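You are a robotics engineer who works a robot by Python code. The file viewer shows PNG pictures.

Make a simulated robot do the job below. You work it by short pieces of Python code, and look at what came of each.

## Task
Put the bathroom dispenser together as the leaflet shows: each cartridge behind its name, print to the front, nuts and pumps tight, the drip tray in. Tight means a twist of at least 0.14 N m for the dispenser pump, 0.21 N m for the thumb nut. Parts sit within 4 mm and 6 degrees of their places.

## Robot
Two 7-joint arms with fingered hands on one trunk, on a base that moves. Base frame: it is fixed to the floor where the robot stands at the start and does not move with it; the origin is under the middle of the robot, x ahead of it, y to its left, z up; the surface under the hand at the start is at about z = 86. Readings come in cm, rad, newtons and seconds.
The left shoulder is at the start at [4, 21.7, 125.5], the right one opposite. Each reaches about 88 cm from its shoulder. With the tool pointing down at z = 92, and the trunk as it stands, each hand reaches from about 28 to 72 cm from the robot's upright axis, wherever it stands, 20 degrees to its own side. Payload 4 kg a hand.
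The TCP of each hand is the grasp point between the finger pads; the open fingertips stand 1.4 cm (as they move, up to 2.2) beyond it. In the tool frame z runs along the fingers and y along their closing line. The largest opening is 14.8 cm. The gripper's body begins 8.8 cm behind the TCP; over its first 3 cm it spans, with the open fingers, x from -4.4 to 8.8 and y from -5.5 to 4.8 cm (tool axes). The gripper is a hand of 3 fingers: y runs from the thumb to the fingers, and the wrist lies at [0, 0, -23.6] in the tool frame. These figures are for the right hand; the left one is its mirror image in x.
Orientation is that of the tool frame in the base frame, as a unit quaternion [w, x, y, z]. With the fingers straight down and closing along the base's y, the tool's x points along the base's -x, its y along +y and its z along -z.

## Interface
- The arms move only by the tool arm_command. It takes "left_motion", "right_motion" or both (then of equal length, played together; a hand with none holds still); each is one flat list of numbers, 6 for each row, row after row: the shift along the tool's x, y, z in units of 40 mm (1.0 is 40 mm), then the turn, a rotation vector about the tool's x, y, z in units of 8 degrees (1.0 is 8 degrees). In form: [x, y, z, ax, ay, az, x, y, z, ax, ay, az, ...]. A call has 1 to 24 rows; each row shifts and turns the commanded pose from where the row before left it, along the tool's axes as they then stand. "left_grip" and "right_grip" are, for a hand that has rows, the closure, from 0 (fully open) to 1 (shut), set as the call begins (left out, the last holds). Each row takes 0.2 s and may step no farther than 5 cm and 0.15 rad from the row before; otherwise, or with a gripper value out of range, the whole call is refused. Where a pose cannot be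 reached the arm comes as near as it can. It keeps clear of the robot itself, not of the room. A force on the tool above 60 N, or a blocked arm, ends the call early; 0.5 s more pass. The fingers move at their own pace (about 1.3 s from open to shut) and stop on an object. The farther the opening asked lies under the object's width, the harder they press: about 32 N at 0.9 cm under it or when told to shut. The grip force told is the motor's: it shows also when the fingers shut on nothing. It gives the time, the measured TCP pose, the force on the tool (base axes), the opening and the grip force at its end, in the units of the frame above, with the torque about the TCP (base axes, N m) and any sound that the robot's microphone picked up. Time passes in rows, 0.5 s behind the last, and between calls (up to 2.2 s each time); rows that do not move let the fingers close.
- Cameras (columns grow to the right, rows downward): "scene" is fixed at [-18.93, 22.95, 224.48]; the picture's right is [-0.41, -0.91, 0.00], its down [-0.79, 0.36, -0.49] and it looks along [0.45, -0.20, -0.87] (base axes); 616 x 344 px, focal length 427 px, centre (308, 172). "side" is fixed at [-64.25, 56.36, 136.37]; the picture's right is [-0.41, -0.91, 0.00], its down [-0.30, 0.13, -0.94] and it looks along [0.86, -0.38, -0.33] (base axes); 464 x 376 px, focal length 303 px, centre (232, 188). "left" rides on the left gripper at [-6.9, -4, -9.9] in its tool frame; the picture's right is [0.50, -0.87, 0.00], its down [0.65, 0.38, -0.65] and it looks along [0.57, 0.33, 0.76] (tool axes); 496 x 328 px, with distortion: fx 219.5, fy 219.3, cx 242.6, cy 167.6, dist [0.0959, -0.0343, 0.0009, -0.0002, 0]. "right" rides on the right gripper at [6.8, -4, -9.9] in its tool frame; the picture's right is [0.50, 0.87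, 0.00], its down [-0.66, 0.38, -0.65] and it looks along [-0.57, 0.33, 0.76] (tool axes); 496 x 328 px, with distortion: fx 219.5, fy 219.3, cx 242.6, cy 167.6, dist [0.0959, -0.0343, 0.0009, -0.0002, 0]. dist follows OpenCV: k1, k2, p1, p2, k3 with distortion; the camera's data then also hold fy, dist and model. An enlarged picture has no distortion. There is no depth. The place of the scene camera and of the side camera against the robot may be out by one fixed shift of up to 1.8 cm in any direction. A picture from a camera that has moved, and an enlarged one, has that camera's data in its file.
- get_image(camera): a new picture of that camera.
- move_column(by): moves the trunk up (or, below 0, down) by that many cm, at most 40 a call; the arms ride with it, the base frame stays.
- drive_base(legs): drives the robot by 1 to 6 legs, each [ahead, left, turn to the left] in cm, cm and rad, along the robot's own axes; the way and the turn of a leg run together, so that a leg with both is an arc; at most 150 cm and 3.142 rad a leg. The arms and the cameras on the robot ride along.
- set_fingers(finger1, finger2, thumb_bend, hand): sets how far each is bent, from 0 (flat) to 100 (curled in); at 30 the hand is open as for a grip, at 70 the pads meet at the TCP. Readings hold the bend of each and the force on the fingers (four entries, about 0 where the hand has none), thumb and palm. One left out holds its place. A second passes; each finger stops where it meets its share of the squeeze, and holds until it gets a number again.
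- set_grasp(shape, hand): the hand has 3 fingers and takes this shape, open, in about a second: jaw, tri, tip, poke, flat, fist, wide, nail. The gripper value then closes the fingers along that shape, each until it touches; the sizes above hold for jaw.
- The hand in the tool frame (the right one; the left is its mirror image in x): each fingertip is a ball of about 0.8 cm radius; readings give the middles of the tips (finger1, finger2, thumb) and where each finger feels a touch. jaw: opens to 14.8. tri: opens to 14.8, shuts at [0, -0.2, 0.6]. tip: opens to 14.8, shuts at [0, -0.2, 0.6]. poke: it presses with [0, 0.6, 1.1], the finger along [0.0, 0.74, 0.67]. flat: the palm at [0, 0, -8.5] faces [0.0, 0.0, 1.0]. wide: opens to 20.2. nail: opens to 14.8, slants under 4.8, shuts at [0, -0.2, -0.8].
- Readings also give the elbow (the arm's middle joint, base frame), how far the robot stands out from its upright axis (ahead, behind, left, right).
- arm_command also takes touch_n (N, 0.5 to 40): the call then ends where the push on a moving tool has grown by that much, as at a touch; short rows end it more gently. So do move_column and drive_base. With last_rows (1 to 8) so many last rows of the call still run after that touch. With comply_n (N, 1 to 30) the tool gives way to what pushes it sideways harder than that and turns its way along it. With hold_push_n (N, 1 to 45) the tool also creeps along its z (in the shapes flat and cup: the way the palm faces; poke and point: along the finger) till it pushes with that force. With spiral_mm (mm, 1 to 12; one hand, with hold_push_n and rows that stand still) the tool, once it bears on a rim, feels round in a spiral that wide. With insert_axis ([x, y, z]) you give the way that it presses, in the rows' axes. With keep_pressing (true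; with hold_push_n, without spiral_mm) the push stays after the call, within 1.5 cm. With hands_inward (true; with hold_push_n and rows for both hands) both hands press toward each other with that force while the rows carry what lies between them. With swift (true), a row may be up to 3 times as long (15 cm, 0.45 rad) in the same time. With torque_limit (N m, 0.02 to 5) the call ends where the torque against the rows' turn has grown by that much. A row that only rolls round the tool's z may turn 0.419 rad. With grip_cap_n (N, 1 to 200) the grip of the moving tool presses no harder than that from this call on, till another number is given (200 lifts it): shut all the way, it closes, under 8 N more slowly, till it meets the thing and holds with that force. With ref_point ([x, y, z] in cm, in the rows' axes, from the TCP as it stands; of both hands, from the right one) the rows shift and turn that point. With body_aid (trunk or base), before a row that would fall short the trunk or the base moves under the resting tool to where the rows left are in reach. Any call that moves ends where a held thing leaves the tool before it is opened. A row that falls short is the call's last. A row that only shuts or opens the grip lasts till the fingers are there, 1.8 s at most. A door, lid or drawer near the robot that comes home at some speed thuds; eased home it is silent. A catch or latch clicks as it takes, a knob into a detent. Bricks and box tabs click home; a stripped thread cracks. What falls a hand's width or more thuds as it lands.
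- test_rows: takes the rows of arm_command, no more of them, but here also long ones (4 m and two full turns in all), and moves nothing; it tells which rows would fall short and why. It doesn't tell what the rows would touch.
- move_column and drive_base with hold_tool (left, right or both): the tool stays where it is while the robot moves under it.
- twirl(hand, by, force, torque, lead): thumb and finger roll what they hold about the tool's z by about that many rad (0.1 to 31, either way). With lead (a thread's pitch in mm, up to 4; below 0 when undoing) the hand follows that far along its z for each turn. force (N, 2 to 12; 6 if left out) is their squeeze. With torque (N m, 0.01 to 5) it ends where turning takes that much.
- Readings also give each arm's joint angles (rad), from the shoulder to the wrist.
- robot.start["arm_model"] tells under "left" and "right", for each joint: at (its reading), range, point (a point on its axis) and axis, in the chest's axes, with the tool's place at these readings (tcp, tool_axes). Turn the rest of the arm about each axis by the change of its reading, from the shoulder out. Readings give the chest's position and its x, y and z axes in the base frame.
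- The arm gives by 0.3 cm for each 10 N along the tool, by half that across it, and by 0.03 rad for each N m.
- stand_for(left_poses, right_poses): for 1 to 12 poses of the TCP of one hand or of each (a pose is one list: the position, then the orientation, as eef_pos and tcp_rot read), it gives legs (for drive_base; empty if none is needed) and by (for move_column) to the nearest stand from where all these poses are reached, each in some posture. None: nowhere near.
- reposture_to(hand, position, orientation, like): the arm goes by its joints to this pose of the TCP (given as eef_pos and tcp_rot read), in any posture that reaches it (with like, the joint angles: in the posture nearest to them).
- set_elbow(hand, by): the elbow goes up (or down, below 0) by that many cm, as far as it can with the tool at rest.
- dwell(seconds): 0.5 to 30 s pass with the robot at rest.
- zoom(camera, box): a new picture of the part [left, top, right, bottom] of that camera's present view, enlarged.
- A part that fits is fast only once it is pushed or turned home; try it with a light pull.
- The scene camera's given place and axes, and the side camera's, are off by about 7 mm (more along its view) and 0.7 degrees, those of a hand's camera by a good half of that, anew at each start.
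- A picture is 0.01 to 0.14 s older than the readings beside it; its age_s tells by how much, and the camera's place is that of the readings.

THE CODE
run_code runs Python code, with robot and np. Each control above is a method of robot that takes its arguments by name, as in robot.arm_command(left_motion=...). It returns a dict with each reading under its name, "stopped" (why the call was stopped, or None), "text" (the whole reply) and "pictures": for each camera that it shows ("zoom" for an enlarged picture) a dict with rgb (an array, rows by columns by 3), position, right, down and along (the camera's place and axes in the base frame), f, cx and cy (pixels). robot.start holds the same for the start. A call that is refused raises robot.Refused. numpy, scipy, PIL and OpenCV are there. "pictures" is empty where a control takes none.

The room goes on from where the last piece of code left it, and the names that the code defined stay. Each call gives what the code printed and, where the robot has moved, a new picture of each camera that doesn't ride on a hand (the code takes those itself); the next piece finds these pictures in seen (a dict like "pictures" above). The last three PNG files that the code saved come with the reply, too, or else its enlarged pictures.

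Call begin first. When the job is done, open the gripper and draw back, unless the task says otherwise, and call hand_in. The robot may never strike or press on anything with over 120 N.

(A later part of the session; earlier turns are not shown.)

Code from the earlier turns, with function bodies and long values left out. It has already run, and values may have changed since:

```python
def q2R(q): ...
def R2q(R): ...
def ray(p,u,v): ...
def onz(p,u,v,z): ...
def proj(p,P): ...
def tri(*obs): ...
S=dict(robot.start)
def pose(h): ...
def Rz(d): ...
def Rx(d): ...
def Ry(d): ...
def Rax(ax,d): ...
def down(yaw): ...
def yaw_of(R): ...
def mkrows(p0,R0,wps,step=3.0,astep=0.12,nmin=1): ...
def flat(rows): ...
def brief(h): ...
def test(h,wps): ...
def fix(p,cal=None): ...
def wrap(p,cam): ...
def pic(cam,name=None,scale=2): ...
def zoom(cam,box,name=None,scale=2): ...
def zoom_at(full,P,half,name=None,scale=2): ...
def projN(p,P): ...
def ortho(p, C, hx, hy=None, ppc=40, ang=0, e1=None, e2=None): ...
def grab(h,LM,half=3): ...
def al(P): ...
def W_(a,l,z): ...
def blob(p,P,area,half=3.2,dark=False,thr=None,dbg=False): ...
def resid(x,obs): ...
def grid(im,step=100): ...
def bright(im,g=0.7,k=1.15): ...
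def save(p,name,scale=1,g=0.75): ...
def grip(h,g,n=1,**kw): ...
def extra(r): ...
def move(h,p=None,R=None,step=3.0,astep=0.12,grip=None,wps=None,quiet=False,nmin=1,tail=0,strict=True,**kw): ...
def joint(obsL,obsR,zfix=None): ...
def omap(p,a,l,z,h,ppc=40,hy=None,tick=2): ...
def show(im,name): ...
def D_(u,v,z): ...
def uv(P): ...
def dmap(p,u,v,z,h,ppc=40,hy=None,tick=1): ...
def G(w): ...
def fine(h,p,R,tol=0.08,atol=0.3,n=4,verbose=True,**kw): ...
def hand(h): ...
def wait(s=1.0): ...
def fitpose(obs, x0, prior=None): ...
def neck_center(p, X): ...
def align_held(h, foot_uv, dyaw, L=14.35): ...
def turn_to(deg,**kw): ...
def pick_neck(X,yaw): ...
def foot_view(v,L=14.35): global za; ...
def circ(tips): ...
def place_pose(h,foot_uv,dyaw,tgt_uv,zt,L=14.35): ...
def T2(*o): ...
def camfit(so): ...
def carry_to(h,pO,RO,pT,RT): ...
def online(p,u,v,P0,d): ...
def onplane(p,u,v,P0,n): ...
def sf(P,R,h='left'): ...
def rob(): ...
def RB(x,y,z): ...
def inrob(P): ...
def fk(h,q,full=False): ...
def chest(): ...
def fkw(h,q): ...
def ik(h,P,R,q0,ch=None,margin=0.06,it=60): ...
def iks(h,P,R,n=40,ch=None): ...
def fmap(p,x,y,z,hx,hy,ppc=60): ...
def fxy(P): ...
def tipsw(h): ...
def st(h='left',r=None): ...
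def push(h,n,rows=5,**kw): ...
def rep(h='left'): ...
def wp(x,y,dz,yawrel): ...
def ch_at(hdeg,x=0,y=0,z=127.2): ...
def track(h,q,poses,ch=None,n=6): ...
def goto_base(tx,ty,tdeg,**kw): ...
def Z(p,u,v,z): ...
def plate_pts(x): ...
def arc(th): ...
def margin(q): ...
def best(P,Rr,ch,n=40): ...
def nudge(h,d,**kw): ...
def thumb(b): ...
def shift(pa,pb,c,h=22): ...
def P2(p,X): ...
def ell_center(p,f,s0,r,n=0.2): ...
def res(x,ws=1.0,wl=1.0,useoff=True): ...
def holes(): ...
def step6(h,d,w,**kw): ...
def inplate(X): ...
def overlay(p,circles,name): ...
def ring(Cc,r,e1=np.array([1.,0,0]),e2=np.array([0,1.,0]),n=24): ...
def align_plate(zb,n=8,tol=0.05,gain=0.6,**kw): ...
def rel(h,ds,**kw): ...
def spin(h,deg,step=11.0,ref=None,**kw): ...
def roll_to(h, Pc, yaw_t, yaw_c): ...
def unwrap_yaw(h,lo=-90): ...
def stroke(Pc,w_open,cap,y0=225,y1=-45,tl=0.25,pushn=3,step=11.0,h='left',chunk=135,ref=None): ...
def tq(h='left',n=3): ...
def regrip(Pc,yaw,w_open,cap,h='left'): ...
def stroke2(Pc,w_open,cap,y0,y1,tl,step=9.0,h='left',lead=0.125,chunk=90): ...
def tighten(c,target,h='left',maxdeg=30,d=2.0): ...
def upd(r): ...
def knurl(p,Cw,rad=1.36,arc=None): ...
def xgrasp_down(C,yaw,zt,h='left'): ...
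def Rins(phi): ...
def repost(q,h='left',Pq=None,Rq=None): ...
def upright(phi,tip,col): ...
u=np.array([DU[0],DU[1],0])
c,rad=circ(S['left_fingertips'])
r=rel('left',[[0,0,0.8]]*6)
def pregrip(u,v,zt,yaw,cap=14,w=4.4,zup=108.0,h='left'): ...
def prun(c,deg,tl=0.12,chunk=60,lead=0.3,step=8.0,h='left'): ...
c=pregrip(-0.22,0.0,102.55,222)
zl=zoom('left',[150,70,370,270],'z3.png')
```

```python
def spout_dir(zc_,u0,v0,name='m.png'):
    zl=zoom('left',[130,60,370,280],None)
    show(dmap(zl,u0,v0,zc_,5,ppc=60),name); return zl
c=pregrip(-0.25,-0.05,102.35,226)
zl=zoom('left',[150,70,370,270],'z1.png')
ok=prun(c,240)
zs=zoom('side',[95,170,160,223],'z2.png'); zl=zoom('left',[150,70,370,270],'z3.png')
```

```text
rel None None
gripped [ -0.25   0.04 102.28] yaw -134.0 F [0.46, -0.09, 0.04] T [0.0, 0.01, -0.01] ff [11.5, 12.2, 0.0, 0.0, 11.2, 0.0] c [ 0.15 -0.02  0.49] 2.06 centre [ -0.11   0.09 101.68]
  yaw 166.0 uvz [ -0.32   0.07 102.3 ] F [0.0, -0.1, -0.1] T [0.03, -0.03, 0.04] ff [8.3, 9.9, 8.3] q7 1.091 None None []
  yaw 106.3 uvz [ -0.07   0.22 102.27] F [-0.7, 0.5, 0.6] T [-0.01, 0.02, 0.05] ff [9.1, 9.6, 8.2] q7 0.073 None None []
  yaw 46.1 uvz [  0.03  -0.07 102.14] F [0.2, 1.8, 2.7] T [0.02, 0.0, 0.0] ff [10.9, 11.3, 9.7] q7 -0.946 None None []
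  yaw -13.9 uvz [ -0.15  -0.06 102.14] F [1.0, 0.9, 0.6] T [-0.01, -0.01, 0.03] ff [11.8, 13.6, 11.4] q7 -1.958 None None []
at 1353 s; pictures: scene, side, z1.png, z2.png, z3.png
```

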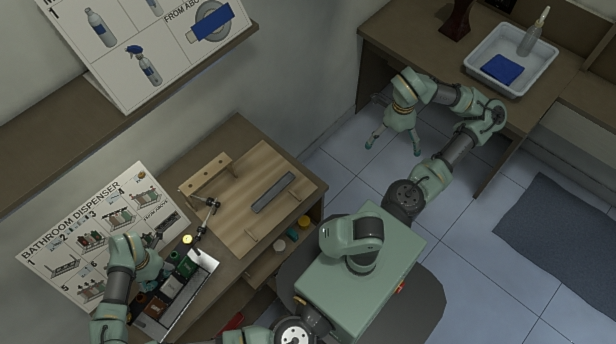

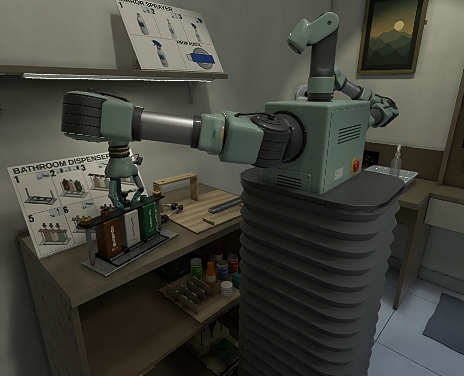

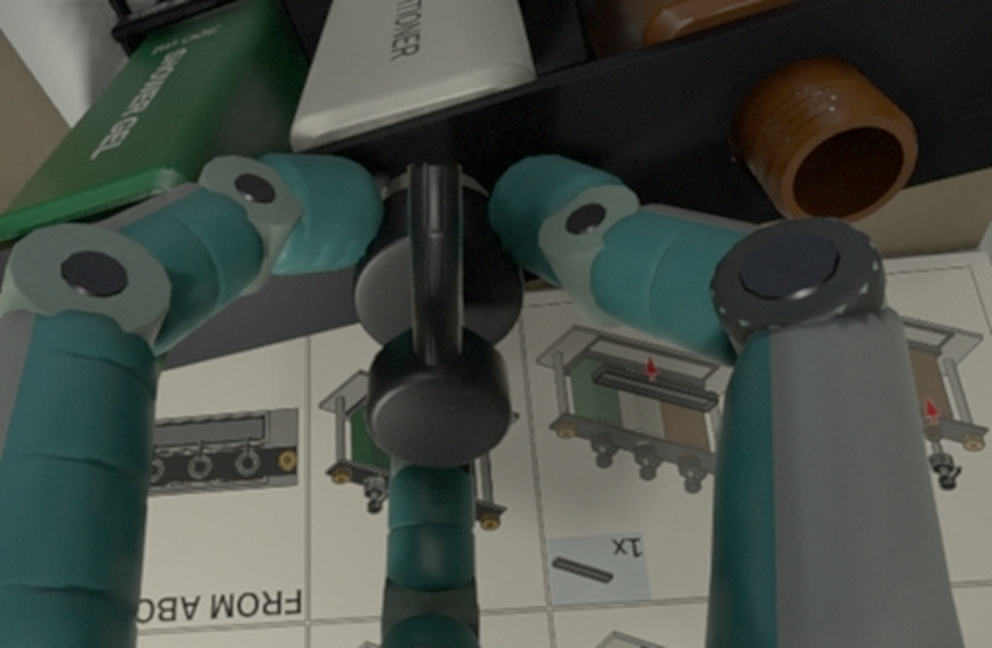

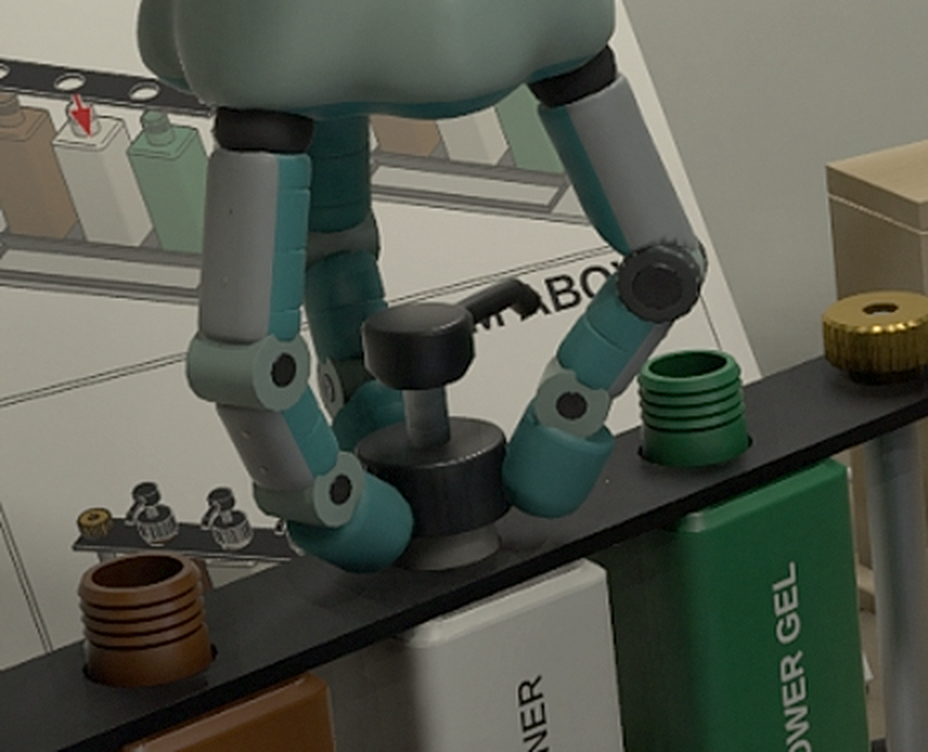

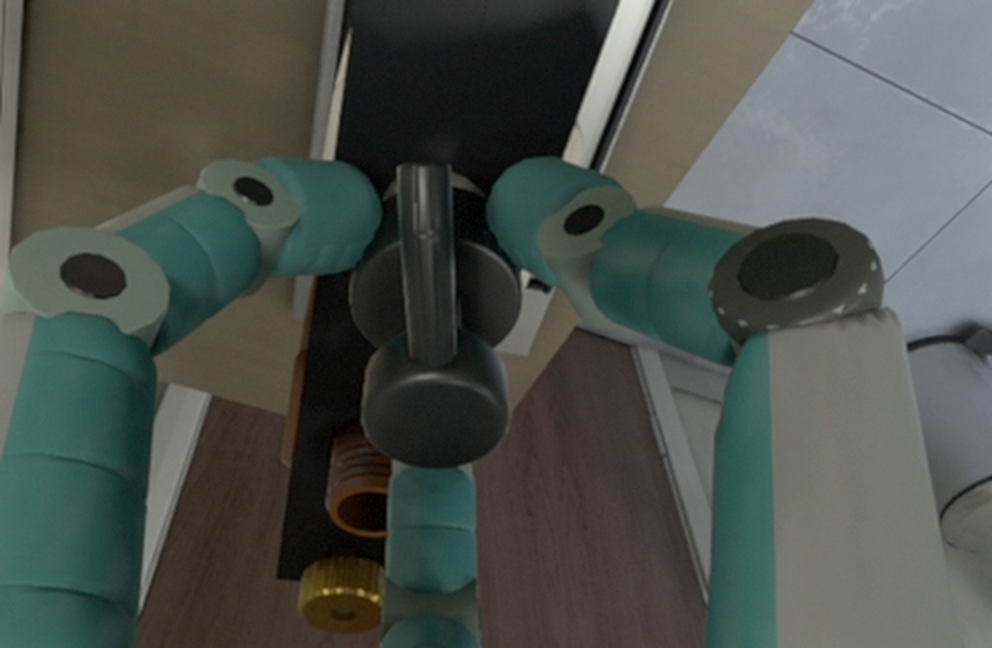

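```python
c=pregrip(-0.2,0.0,102.2,228)
ok=prun(c,240,tl=0.10,chunk=48,step=6)
zs=zoom('side',[95,170,160,223],'z2.png'); zl=zoom('left',[150,70,370,270],'z3.png')
```

```text
rel None None
gripped [ -0.26  -0.01 102.18] yaw -132.1 F [-0.28, 0.21, -0.08] T [0.02, 0.02, 0.03] ff [12.0, 11.7, 0.0, 0.0, 12.5, 0.0] c [0.05 0.   0.51] 2.1 centre [ -0.22   0.   101.58]
  yaw 179.9 uvz [ -0.16  -0.02 102.08] F [-0.3, 0.5, 0.3] T [-0.01, -0.01, 0.03] ff [11.9, 11.9, 13.2] q7 1.33 None None []
  yaw 131.9 uvz [ -0.14   0.19 101.95] F [0.6, 0.4, 0.0] T [0.02, 0.02, -0.03] ff [12.0, 11.3, 14.5] q7 0.517 None None []
  yaw 83.8 uvz [ -0.2    0.11 102.02] F [-1.2, -0.9, 0.5] T [0.01, 0.01, 0.01] ff [11.8, 11.8, 14.1] q7 -0.3 None None []
  yaw 35.9 uvz [ -0.17  -0.07 101.95] F [-1.1, -0.3, 3.0] T [0.03, 0.01, 0.05] ff [12.1, 12.0, 14.4] q7 -1.114 None None []
  yaw 12.9 uvz [ -0.11  -0.03 101.98] F [0.2, -0.2, 0.8] T [0.01, 0.02, 0.17] ff [10.5, 12.9, 13.6] q7 -1.508 stopped in row 5 (left hand): the torque grew by the amount asked; the commanded pose is now the measured one None ['stopped in row 5 (left hand): the torque grew by the amount asked; the commanded pose is now the measured one']
at 1383 s; pictures: scene, side, z2.png, z3.png
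```

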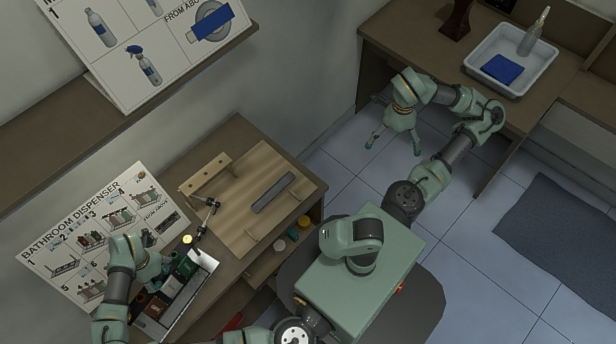

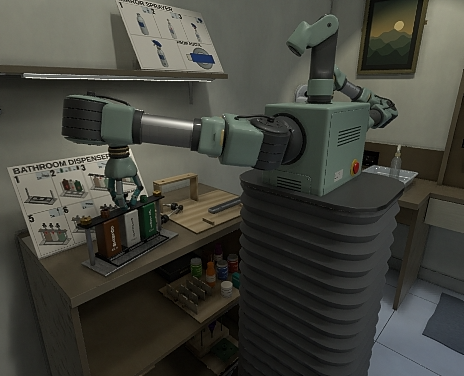

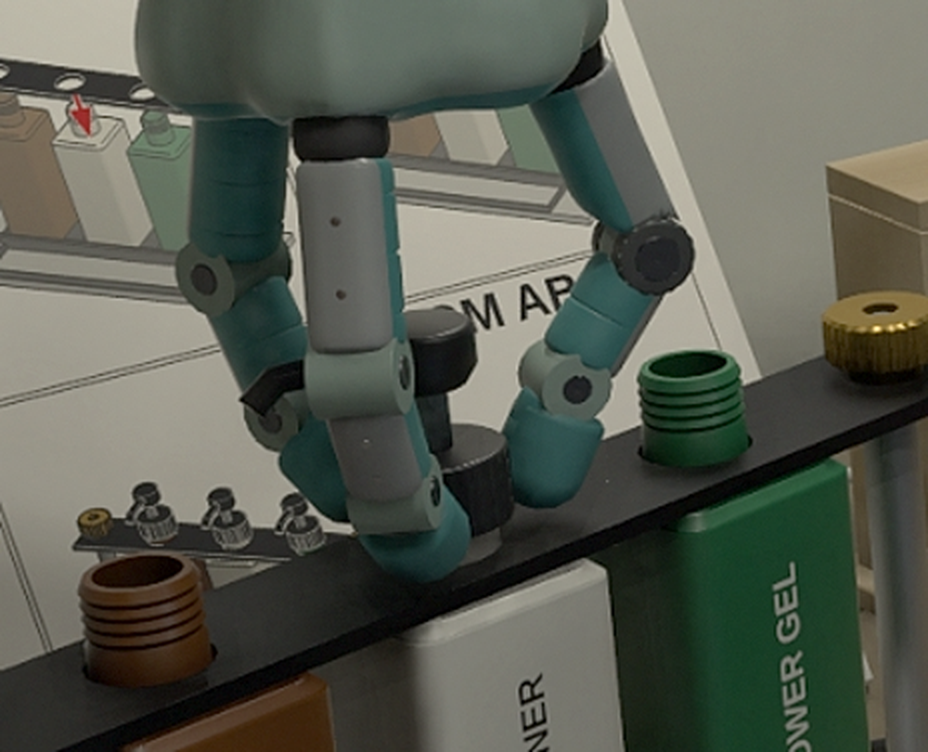

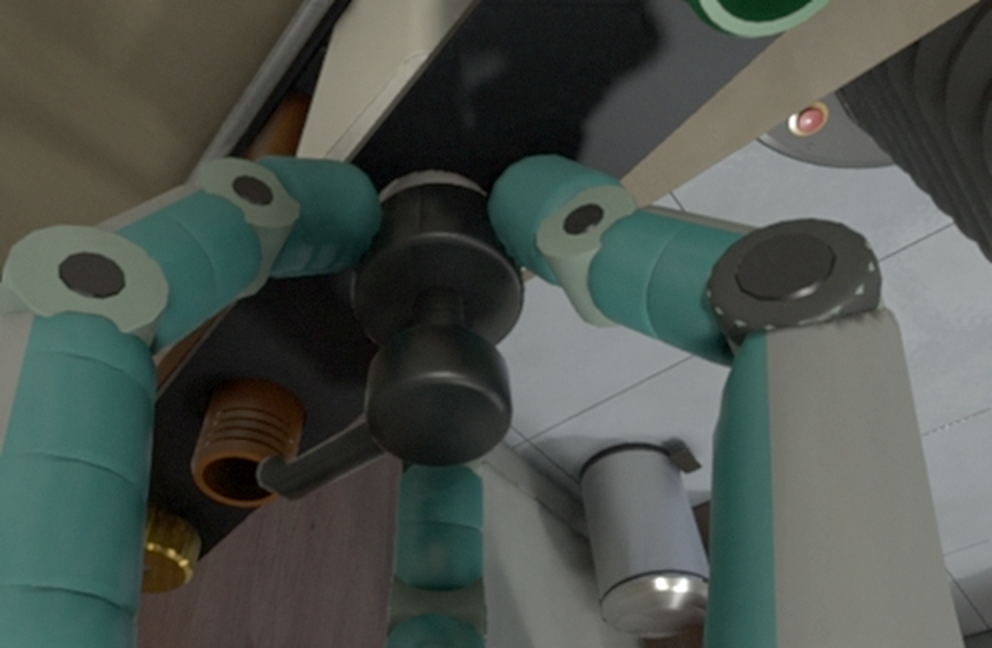

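```python
def punrun(c,deg,chunk=60,lead=0.3,step=8.0,pull=0.0,h='left',tl=0.3):
    y=0
    while y<deg-1:
        d=min(chunk,deg-y); n=int(np.ceil(d/step))
        P,R=pose(h); F=np.array(S[h+'_force']); Ft=R.T@F
        cor=np.clip(Ft[:2]*0.02,-0.1,0.1) if np.hypot(*Ft[:2])>2 else np.zeros(2)
        dz=-lead*d/360 + float(np.clip((-pull-F[2])*0.02,-0.08,0.08))
        rows=[cor[0]/n/4,cor[1]/n/4,dz/n/4.0,0.0,0.0,-d/n/8.0]*n
        r=robot.arm_command(**{h+'_motion':[float(x) for x in rows]},ref_point=[float(c[0]),float(c[1]),0.0],torque_limit=tl); upd(r); y+=d
        P,R=pose(h)
        print('  yaw %.1f'%yaw_of(R),'uvz',np.round(uv(P),2),'F',S[h+'_force'],'T',S[h+'_ft_torque'],'ff',[S[h+'_finger forces'][i] for i in (0,1,4)],'q7',S[h+'_joint angles'][6],r['stopped'],r.get('heard'))
        if r['stopped'] or min(S[h+'_finger forces'][i] for i in (0,1,4))<3 or np.hypot(*S[h+'_force'][:2])>7: return False
    return True
print(tq())
c,rad=circ(S['left_fingertips'])
ok=punrun(c,215,tl=0.5)
zs=zoom('side',[95,170,160,223],'z2.png'); zl=zoom('left',[150,70,370,270],'z3.png')
```

```text
0.17
  yaw 73.2 uvz [ -0.09   0.16 101.97] F [1.0, 3.0, 1.4] T [-0.04, 0.03, 0.01] ff [8.3, 15.5, 14.0] q7 -0.483 None None
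  yaw 132.7 uvz [ -0.29   0.15 101.99] F [-0.6, 1.6, -0.9] T [-0.01, -0.01, -0.01] ff [8.5, 14.1, 12.2] q7 0.52 None None
  yaw -166.9 uvz [ -0.2    0.01 102.13] F [-2.3, -0.6, 1.0] T [0.01, 0.0, -0.06] ff [8.4, 13.7, 12.0] q7 1.543 None None
  yaw -132.0 uvz [ -0.17  -0.02 102.16] F [-1.2, -1.2, 0.4] T [0.0, 0.0, -0.04] ff [6.1, 13.0, 10.6] q7 2.115 None None
at 1393 s; pictures: scene, side, z2.png, z3.png
```

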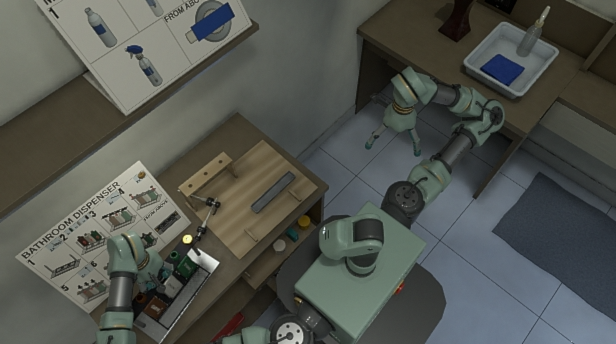

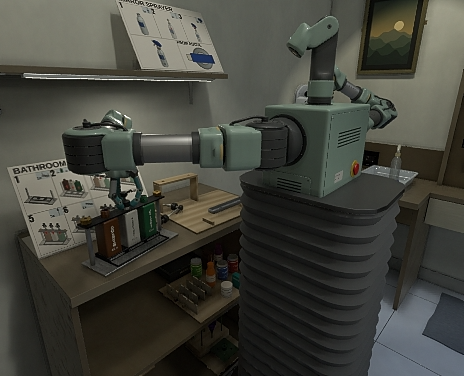

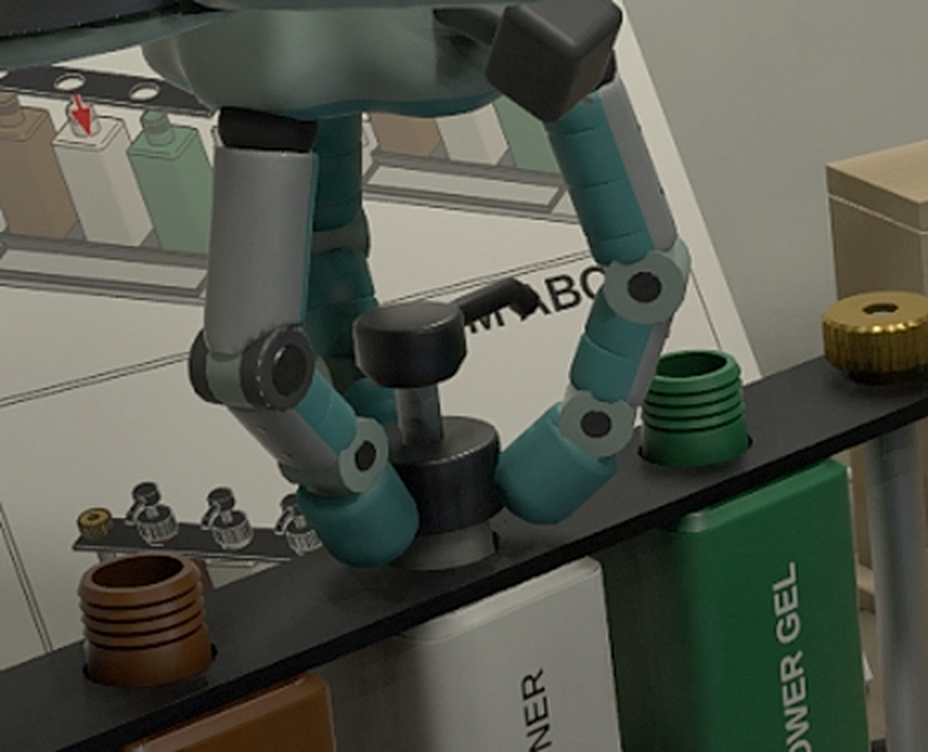

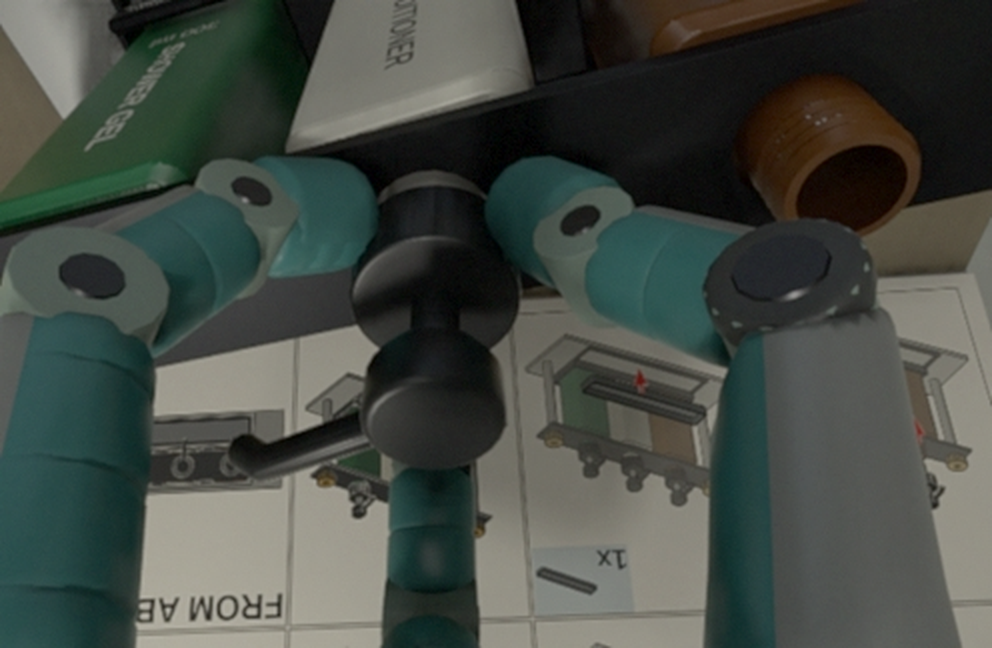

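```python
c=pregrip(-0.2,0.0,102.2,-14)
zl=zoom('left',[150,70,370,270],'z1.png')
ok=punrun(c,240)
zs=zoom('side',[95,170,160,223],'z2.png'); zl=zoom('left',[150,70,370,270],'z3.png')
```

```text
rel None None
gripped [ -0.21  -0.05 102.11] yaw -13.8 F [0.58, 0.36, -0.09] T [0.02, 0.0, -0.01] ff [12.1, 12.8, 0.0, 0.1, 11.7, 0.0] c [ 0.11 -0.04  0.51] 2.11 centre [ -0.31   0.   101.51]
  yaw 46.3 uvz [ -0.1    0.16 102.26] F [2.5, 0.6, -2.0] T [0.02, -0.03, -0.01] ff [12.3, 12.4, 12.0] q7 -0.939 None None
  yaw 106.4 uvz [ -0.2    0.27 102.2 ] F [0.7, 0.6, 0.4] T [-0.01, 0.01, -0.04] ff [12.3, 13.4, 11.4] q7 0.073 None None
  yaw 166.1 uvz [ -0.26   0.04 102.33] F [-1.0, 1.0, -0.8] T [-0.01, -0.02, -0.05] ff [12.3, 13.4, 11.2] q7 1.087 None None
  yaw -133.8 uvz [ -0.46  -0.01 102.36] F [0.0, -0.3, -1.1] T [0.02, -0.02, -0.04] ff [12.7, 14.3, 11.3] q7 2.087 None None
at 1423 s; pictures: scene, side, z1.png, z2.png, z3.png
```

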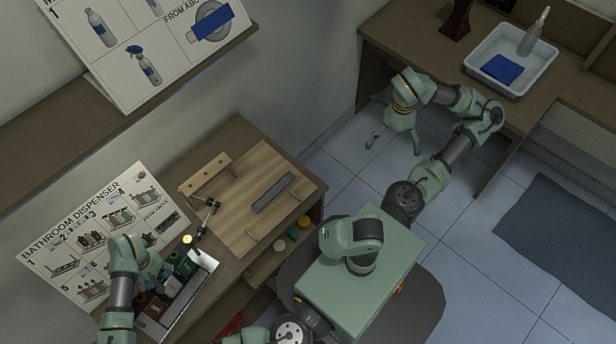

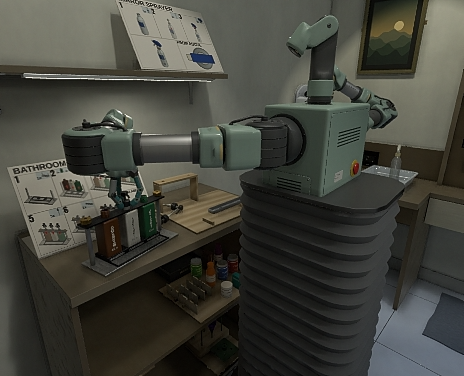

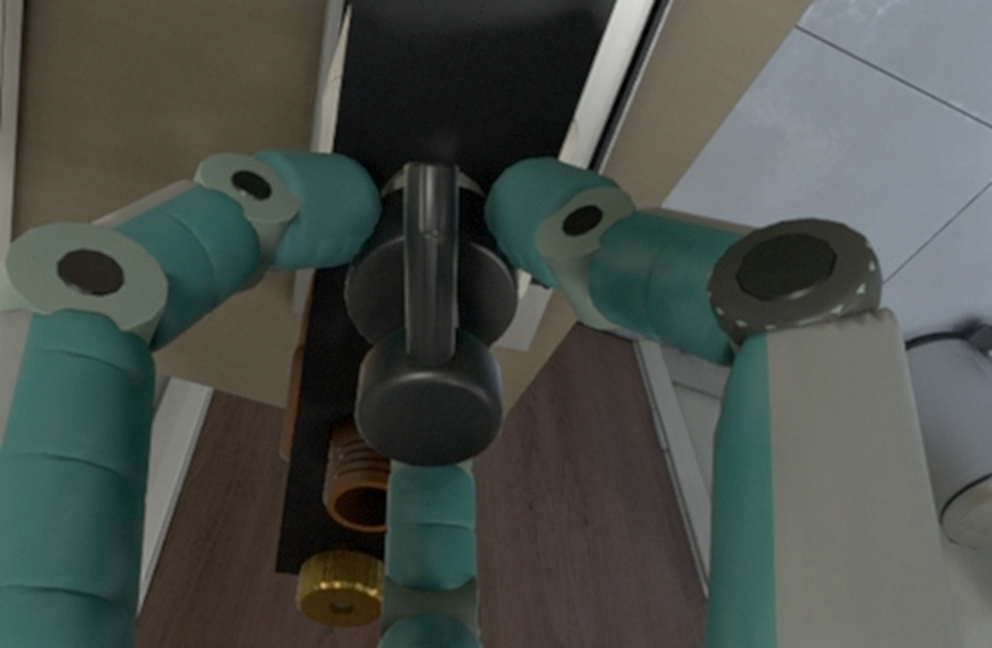

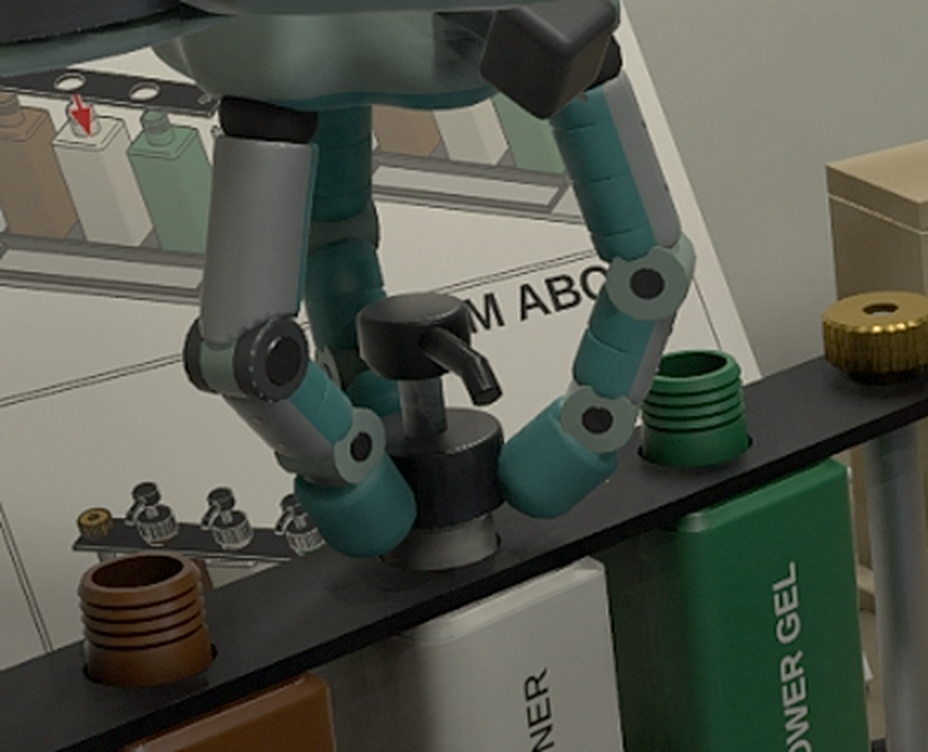

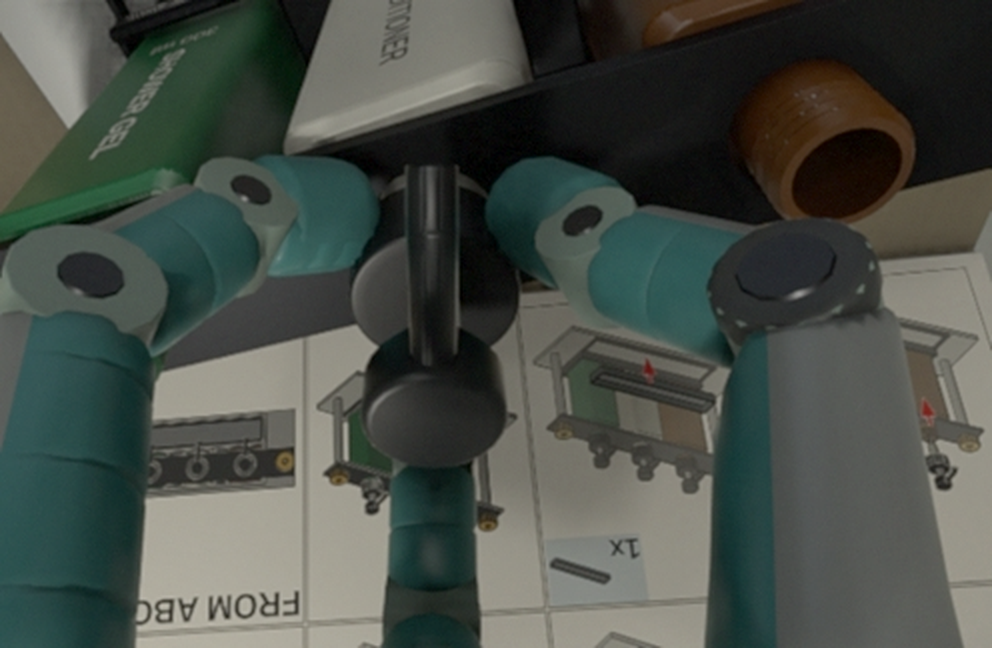

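```python
c=pregrip(-0.25,0.0,102.35,-14)
ok=punrun(c,240,pull=0.7,chunk=40)
zs=zoom('side',[95,170,160,223],'z2.png'); zl=zoom('left',[150,70,370,270],'z3.png')
```

```text
rel None None
gripped [ -0.3   -0.13 102.37] yaw -14.0 F [-0.73, 0.41, 0.0] T [-0.03, 0.03, -0.02] ff [9.0, 8.9, 0.0, 0.1, 8.9, 0.1] c [-0.14  0.19  0.58] 2.07 centre [ -0.06  -0.11 101.77]
  yaw 26.1 uvz [ -0.31  -0.2  102.44] F [-0.5, -0.5, -1.0] T [0.03, -0.01, -0.05] ff [10.2, 9.5, 8.7] q7 -1.278 None None
  yaw 66.0 uvz [  0.12  -0.17 102.49] F [-2.4, -0.9, -0.1] T [0.02, 0.0, 0.01] ff [13.1, 12.9, 10.7] q7 -0.613 None None
  yaw 106.3 uvz [  0.03  -0.22 102.38] F [-1.1, 0.4, 0.0] T [0.04, -0.02, 0.0] ff [10.5, 9.0, 8.3] q7 0.066 None None
  yaw 145.9 uvz [  0.16  -0.15 102.55] F [-2.2, -0.7, -0.4] T [0.02, 0.02, -0.04] ff [12.8, 11.7, 9.9] q7 0.735 None None
  yaw -173.7 uvz [  0.01   0.05 102.53] F [-1.9, 1.2, -0.5] T [0.04, 0.0, -0.04] ff [10.9, 8.8, 8.7] q7 1.403 None None
  yaw -133.9 uvz [ -0.03   0.2  102.63] F [0.5, -0.1, -4.8] T [0.02, -0.02, 0.03] ff [12.6, 12.0, 10.6] q7 2.059 None None
at 1453 s; pictures: scene, side, z2.png, z3.png
```

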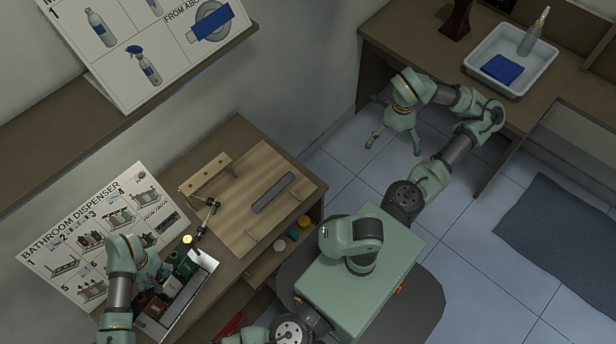

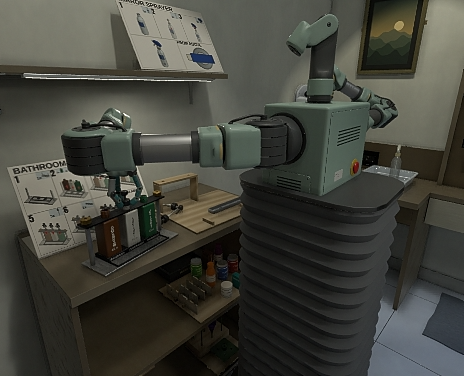

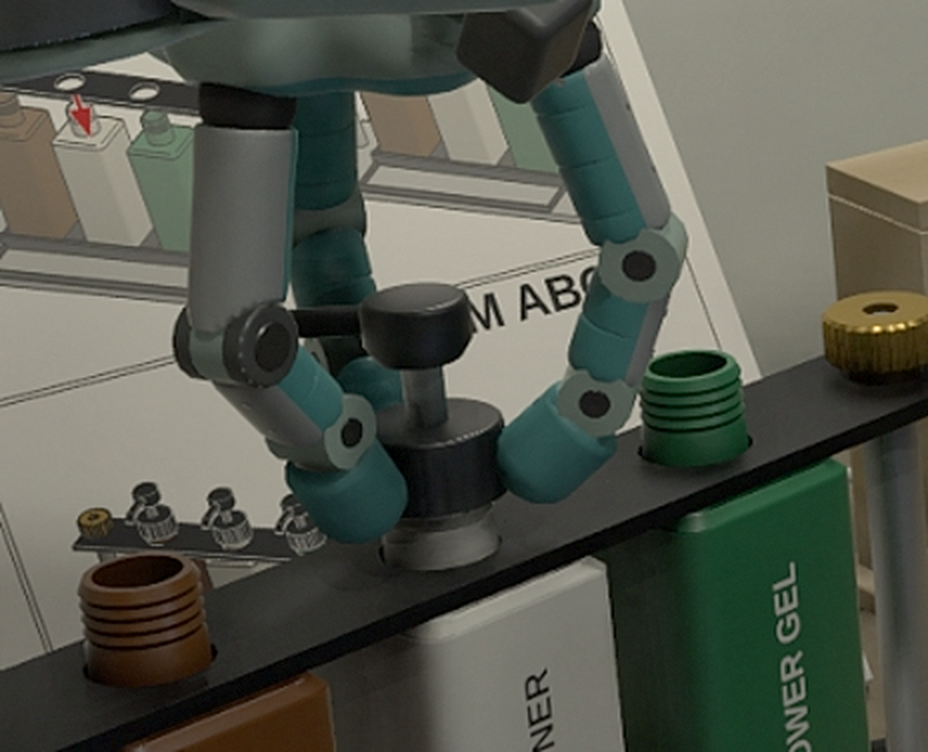

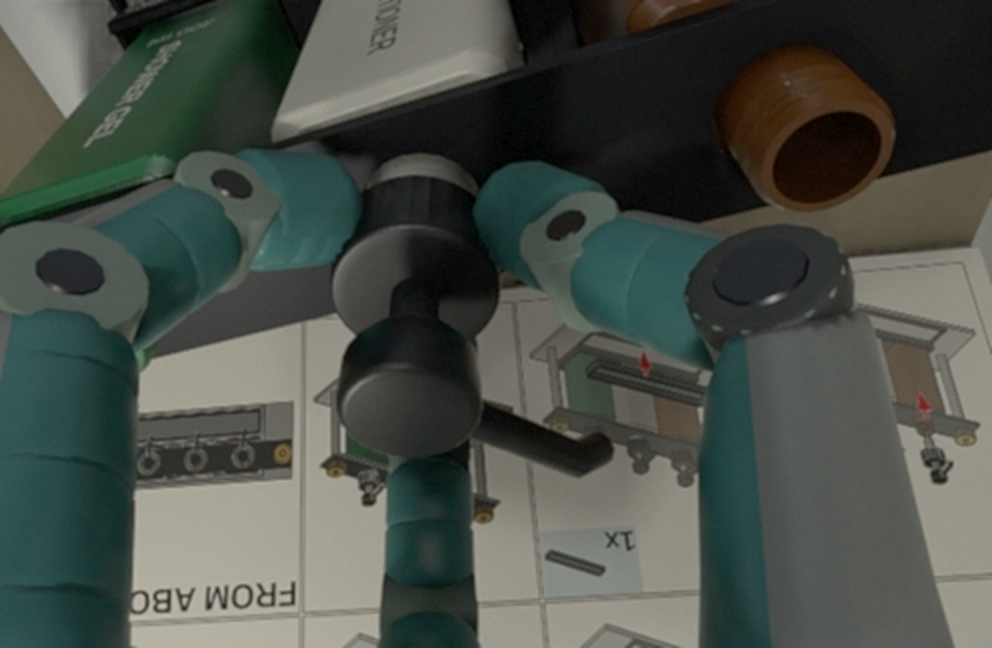

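```python
c=pregrip(-0.2,0.0,102.55,-16)
zl=zoom('left',[150,70,370,270],'z1.png')
def headtop(zs):
    g=zs['rgb'].astype(float).mean(2); col=g[120:175,203:222].mean(1)
    # first row below which it is dark head (sub-pixel)
    d=np.diff(col); k=np.argmin(d); return 120+k
z0=pose('left')[0][2]
for i in range(14):
    F=np.array(S['left_mean force']); dz=-0.3*10/360+float(np.clip((-3.0-F[2])*0.02,-0.06,0.03))
    r=robot.arm_command(left_motion=[0,0,dz/8,0,0,-5/8.]*2+[0.0]*18,ref_point=[float(c[0]),float(c[1]),0.0]); upd(r)
    P,R=pose('left')
    print('yaw %.1f'%yaw_of(R),np.round(uv(P),2),S['left_mean force'],S['left_ft_torque'],[S['left_finger forces'][i] for i in (0,1,4)],r.get('heard'))
    if P[2]>z0+0.45: break
zs=zoom('side',[95,170,160,223],'z2.png'); zl=zoom('left',[150,70,370,270],'z3.png')
```

```text
rel None None
gripped [ -0.29   0.   102.36] yaw -16.6 F [0.36, -0.13, 0.54] T [0.04, -0.01, -0.04] ff [8.0, 8.6, 0.0, 0.0, 9.2, 0.1] c [-0.04  0.16  0.57] 2.11 centre [ -0.15   0.07 101.76]
yaw -6.4 [ -0.3    0.03 102.43] [-0.37, -0.44, -1.2] [0.03, 0.03, -0.01] [7.1, 8.4, 8.9] None
yaw 3.6 [ -0.19  -0.03 102.56] [-1.29, 0.83, -2.87] [0.0, 0.03, -0.05] [10.9, 13.1, 12.5] None
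yaw 13.8 [ -0.1   -0.03 102.53] [-0.46, 0.32, -0.44] [0.02, 0.03, 0.03] [8.7, 9.6, 10.5] None
yaw 23.7 [ -0.13  -0.12 102.78] [-0.02, -0.13, -0.21] [0.03, -0.01, -0.03] [8.6, 9.7, 10.7] None
yaw 33.8 [ -0.15  -0.13 102.77] [-0.17, 0.07, 0.07] [0.01, -0.01, -0.01] [8.7, 9.7, 10.6] None
yaw 43.8 [ -0.18  -0.18 102.8 ] [-0.34, -0.48, -0.09] [-0.01, -0.01, -0.01] [8.6, 9.7, 10.7] None
yaw 53.9 [ -0.2   -0.14 102.85] [0.32, -0.45, -0.53] [-0.01, -0.02, -0.02] [8.7, 9.4, 10.5] None
at 1485 s; pictures: scene, side, z1.png, z2.png, z3.png
```

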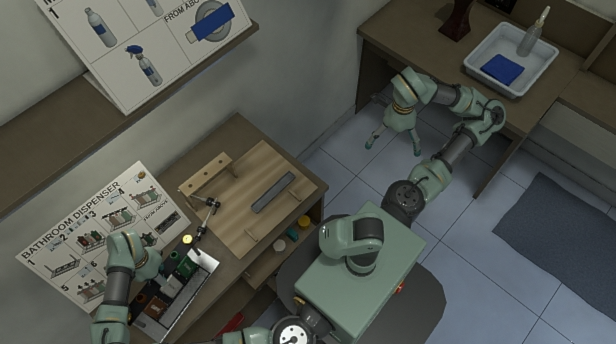

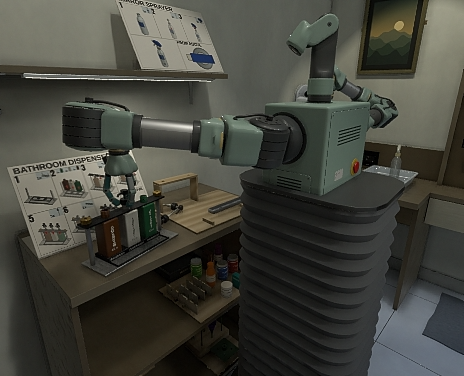

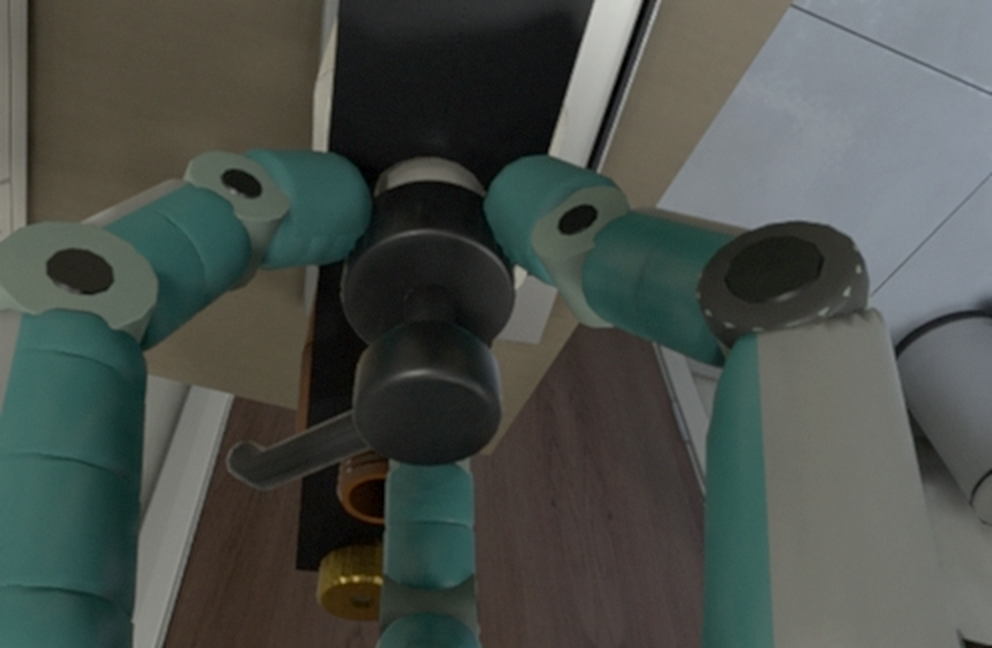

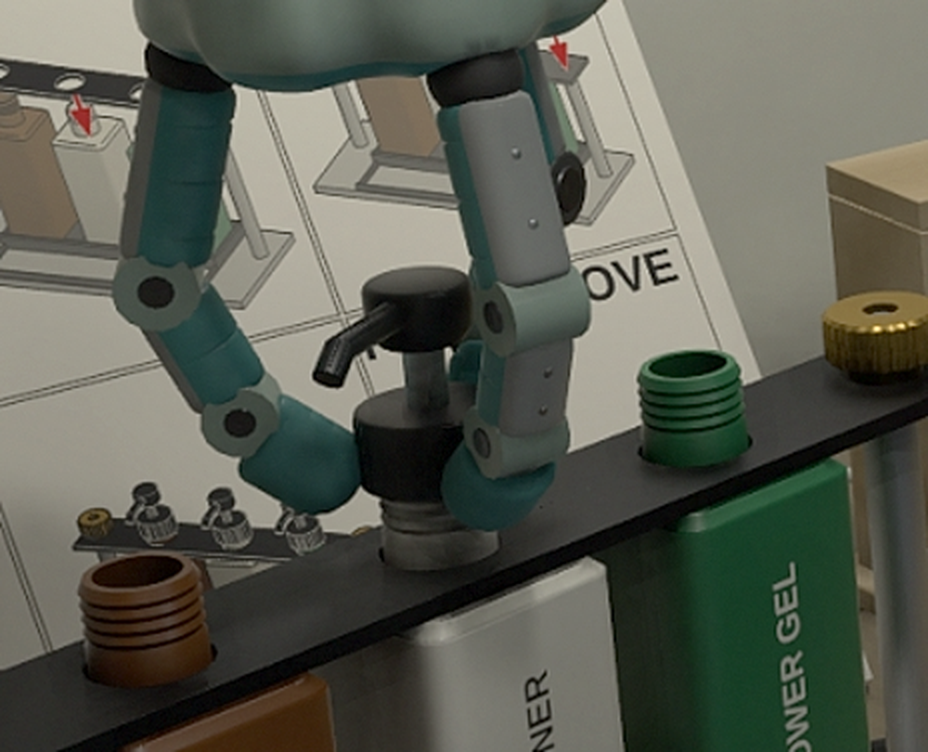

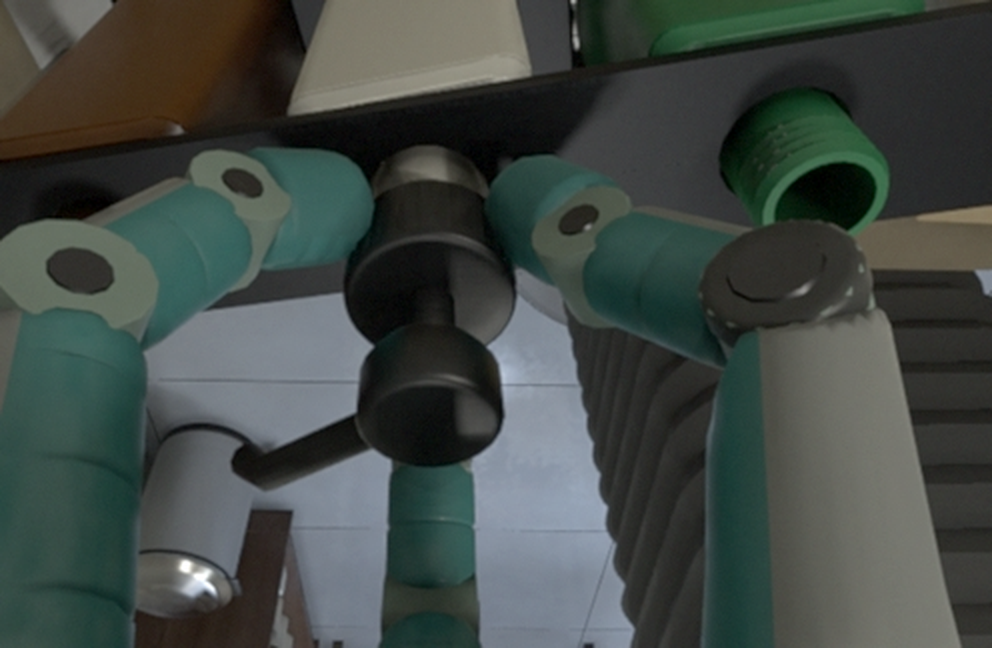

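```python
r=spin('left',-70,step=8,ref=[c[0],c[1],0])
zl=zoom('left',[150,70,370,270],'z1.png')
P,R=pose('left'); zc_=P[2]-0.6
show(np.hstack([dmap(zl,-1,0,zc_+3.3,4,ppc=60),dmap(zl,-1,0,zc_+3.7,4,ppc=60)]),'m.png')
```

```text
spin -70 -> yaw 123.8 uvz [  0.01   0.06 102.78] F [-1.0, -0.7, -0.3] T [0.0, -0.03, 0.02] ff [8.1, 9.2, 0.0, 0.0, 10.1, 0.0] w 2.63 q7 0.349 None None []
at 1487 s; pictures: scene, side, z1.png, m.png
```

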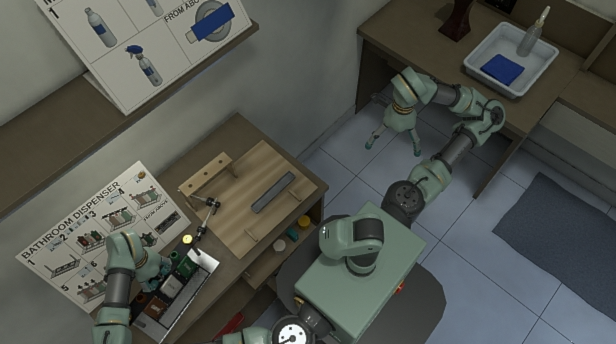

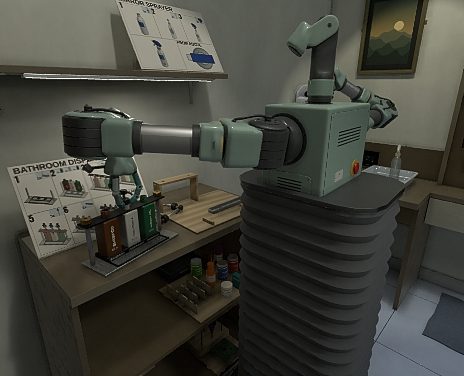

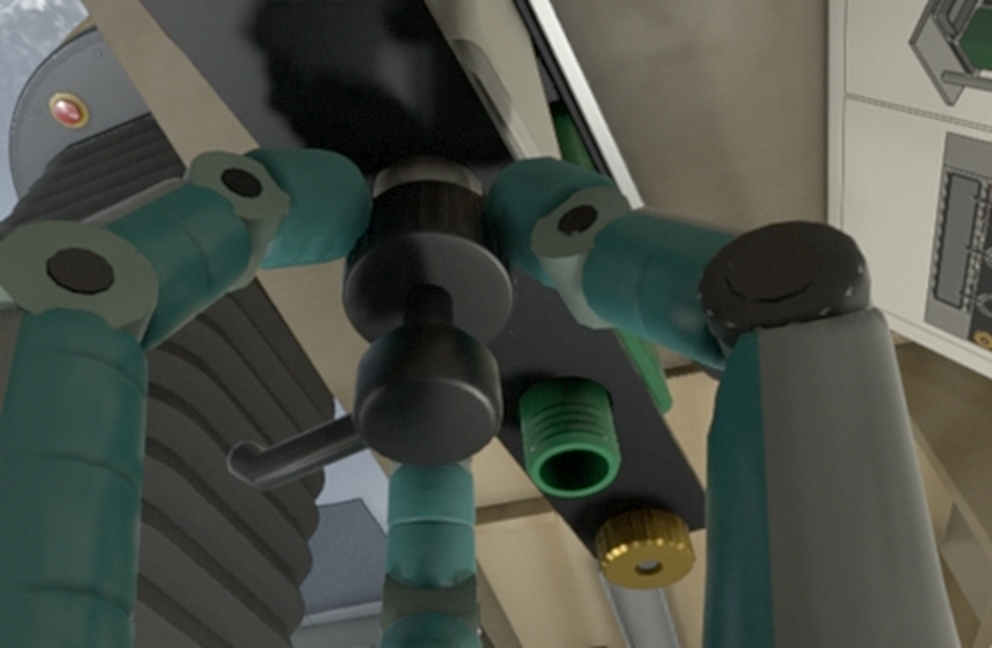

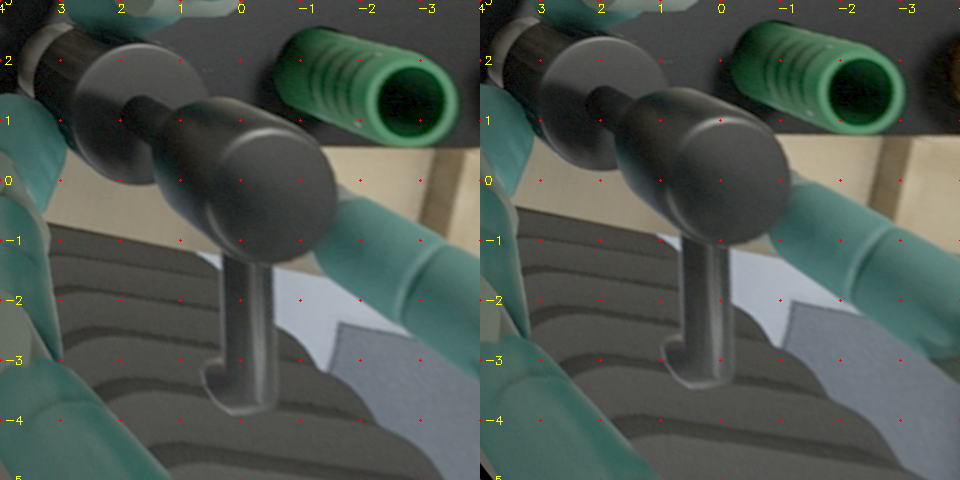

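```python
def st(tag=''):
    P,R=pose('left'); print(tag,'yaw %.1f'%yaw_of(R),np.round(uv(P),2),S['left_mean force'],S['left_ft_torque'],[S['left_finger forces'][i] for i in (0,1,4)])
r=rel('left',[-u*0.15+[0,0,-0.1]]+[[0,0,-0.08]]*8,touch_n=2.0); wait(0.5); st('down')
zs=zoom('side',[95,170,160,223],'z1.png')
for i in range(3):
    r=robot.arm_command(left_motion=[0,0,0.002,0,0,5/8.]*2+[0.0]*18,ref_point=[float(c[0]),float(c[1]),0.0]); upd(r); st('cw'); print(r.get('heard'))
r=rel('left',[[0,0,0.06]]*7,touch_n=4.0); wait(0.5); st('pull')
zs=zoom('side',[95,170,160,223],'z2.png')
```

```text
rel stopped in row 8 (left hand): the force on the tool changed by as much as was asked; the commanded pose now lies on the row's line, as far along as the tool got None
down yaw 123.7 [ -0.06   0.1  102.49] [0.36, 0.29, 0.58] [0.0, -0.05, 0.0] [8.1, 9.8, 10.4]
cw yaw 113.7 [ -0.26  -0.03 102.48] [-0.27, 0.04, 0.6] [0.03, 0.01, -0.01] [8.1, 9.7, 10.5]
None
cw yaw 103.8 [ -0.24  -0.06 102.49] [-0.11, -0.01, 0.74] [0.04, 0.01, 0.0] [8.1, 9.8, 10.4]
None
cw yaw 93.6 [ -0.03  -0.08 102.34] [-0.85, 0.27, 2.02] [-0.02, -0.01, 0.05] [11.7, 12.8, 13.3]
None
rel stopped in row 7 (left hand): the force on the tool changed by as much as was asked; the commanded pose now lies on the row's line, as far along as the tool got None
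pull yaw 93.6 [ -0.17   0.02 102.48] [0.18, -0.54, -0.84] [-0.02, 0.01, -0.01] [8.2, 9.4, 10.0]
at 1496 s; pictures: scene, side, z1.png, z2.png
```

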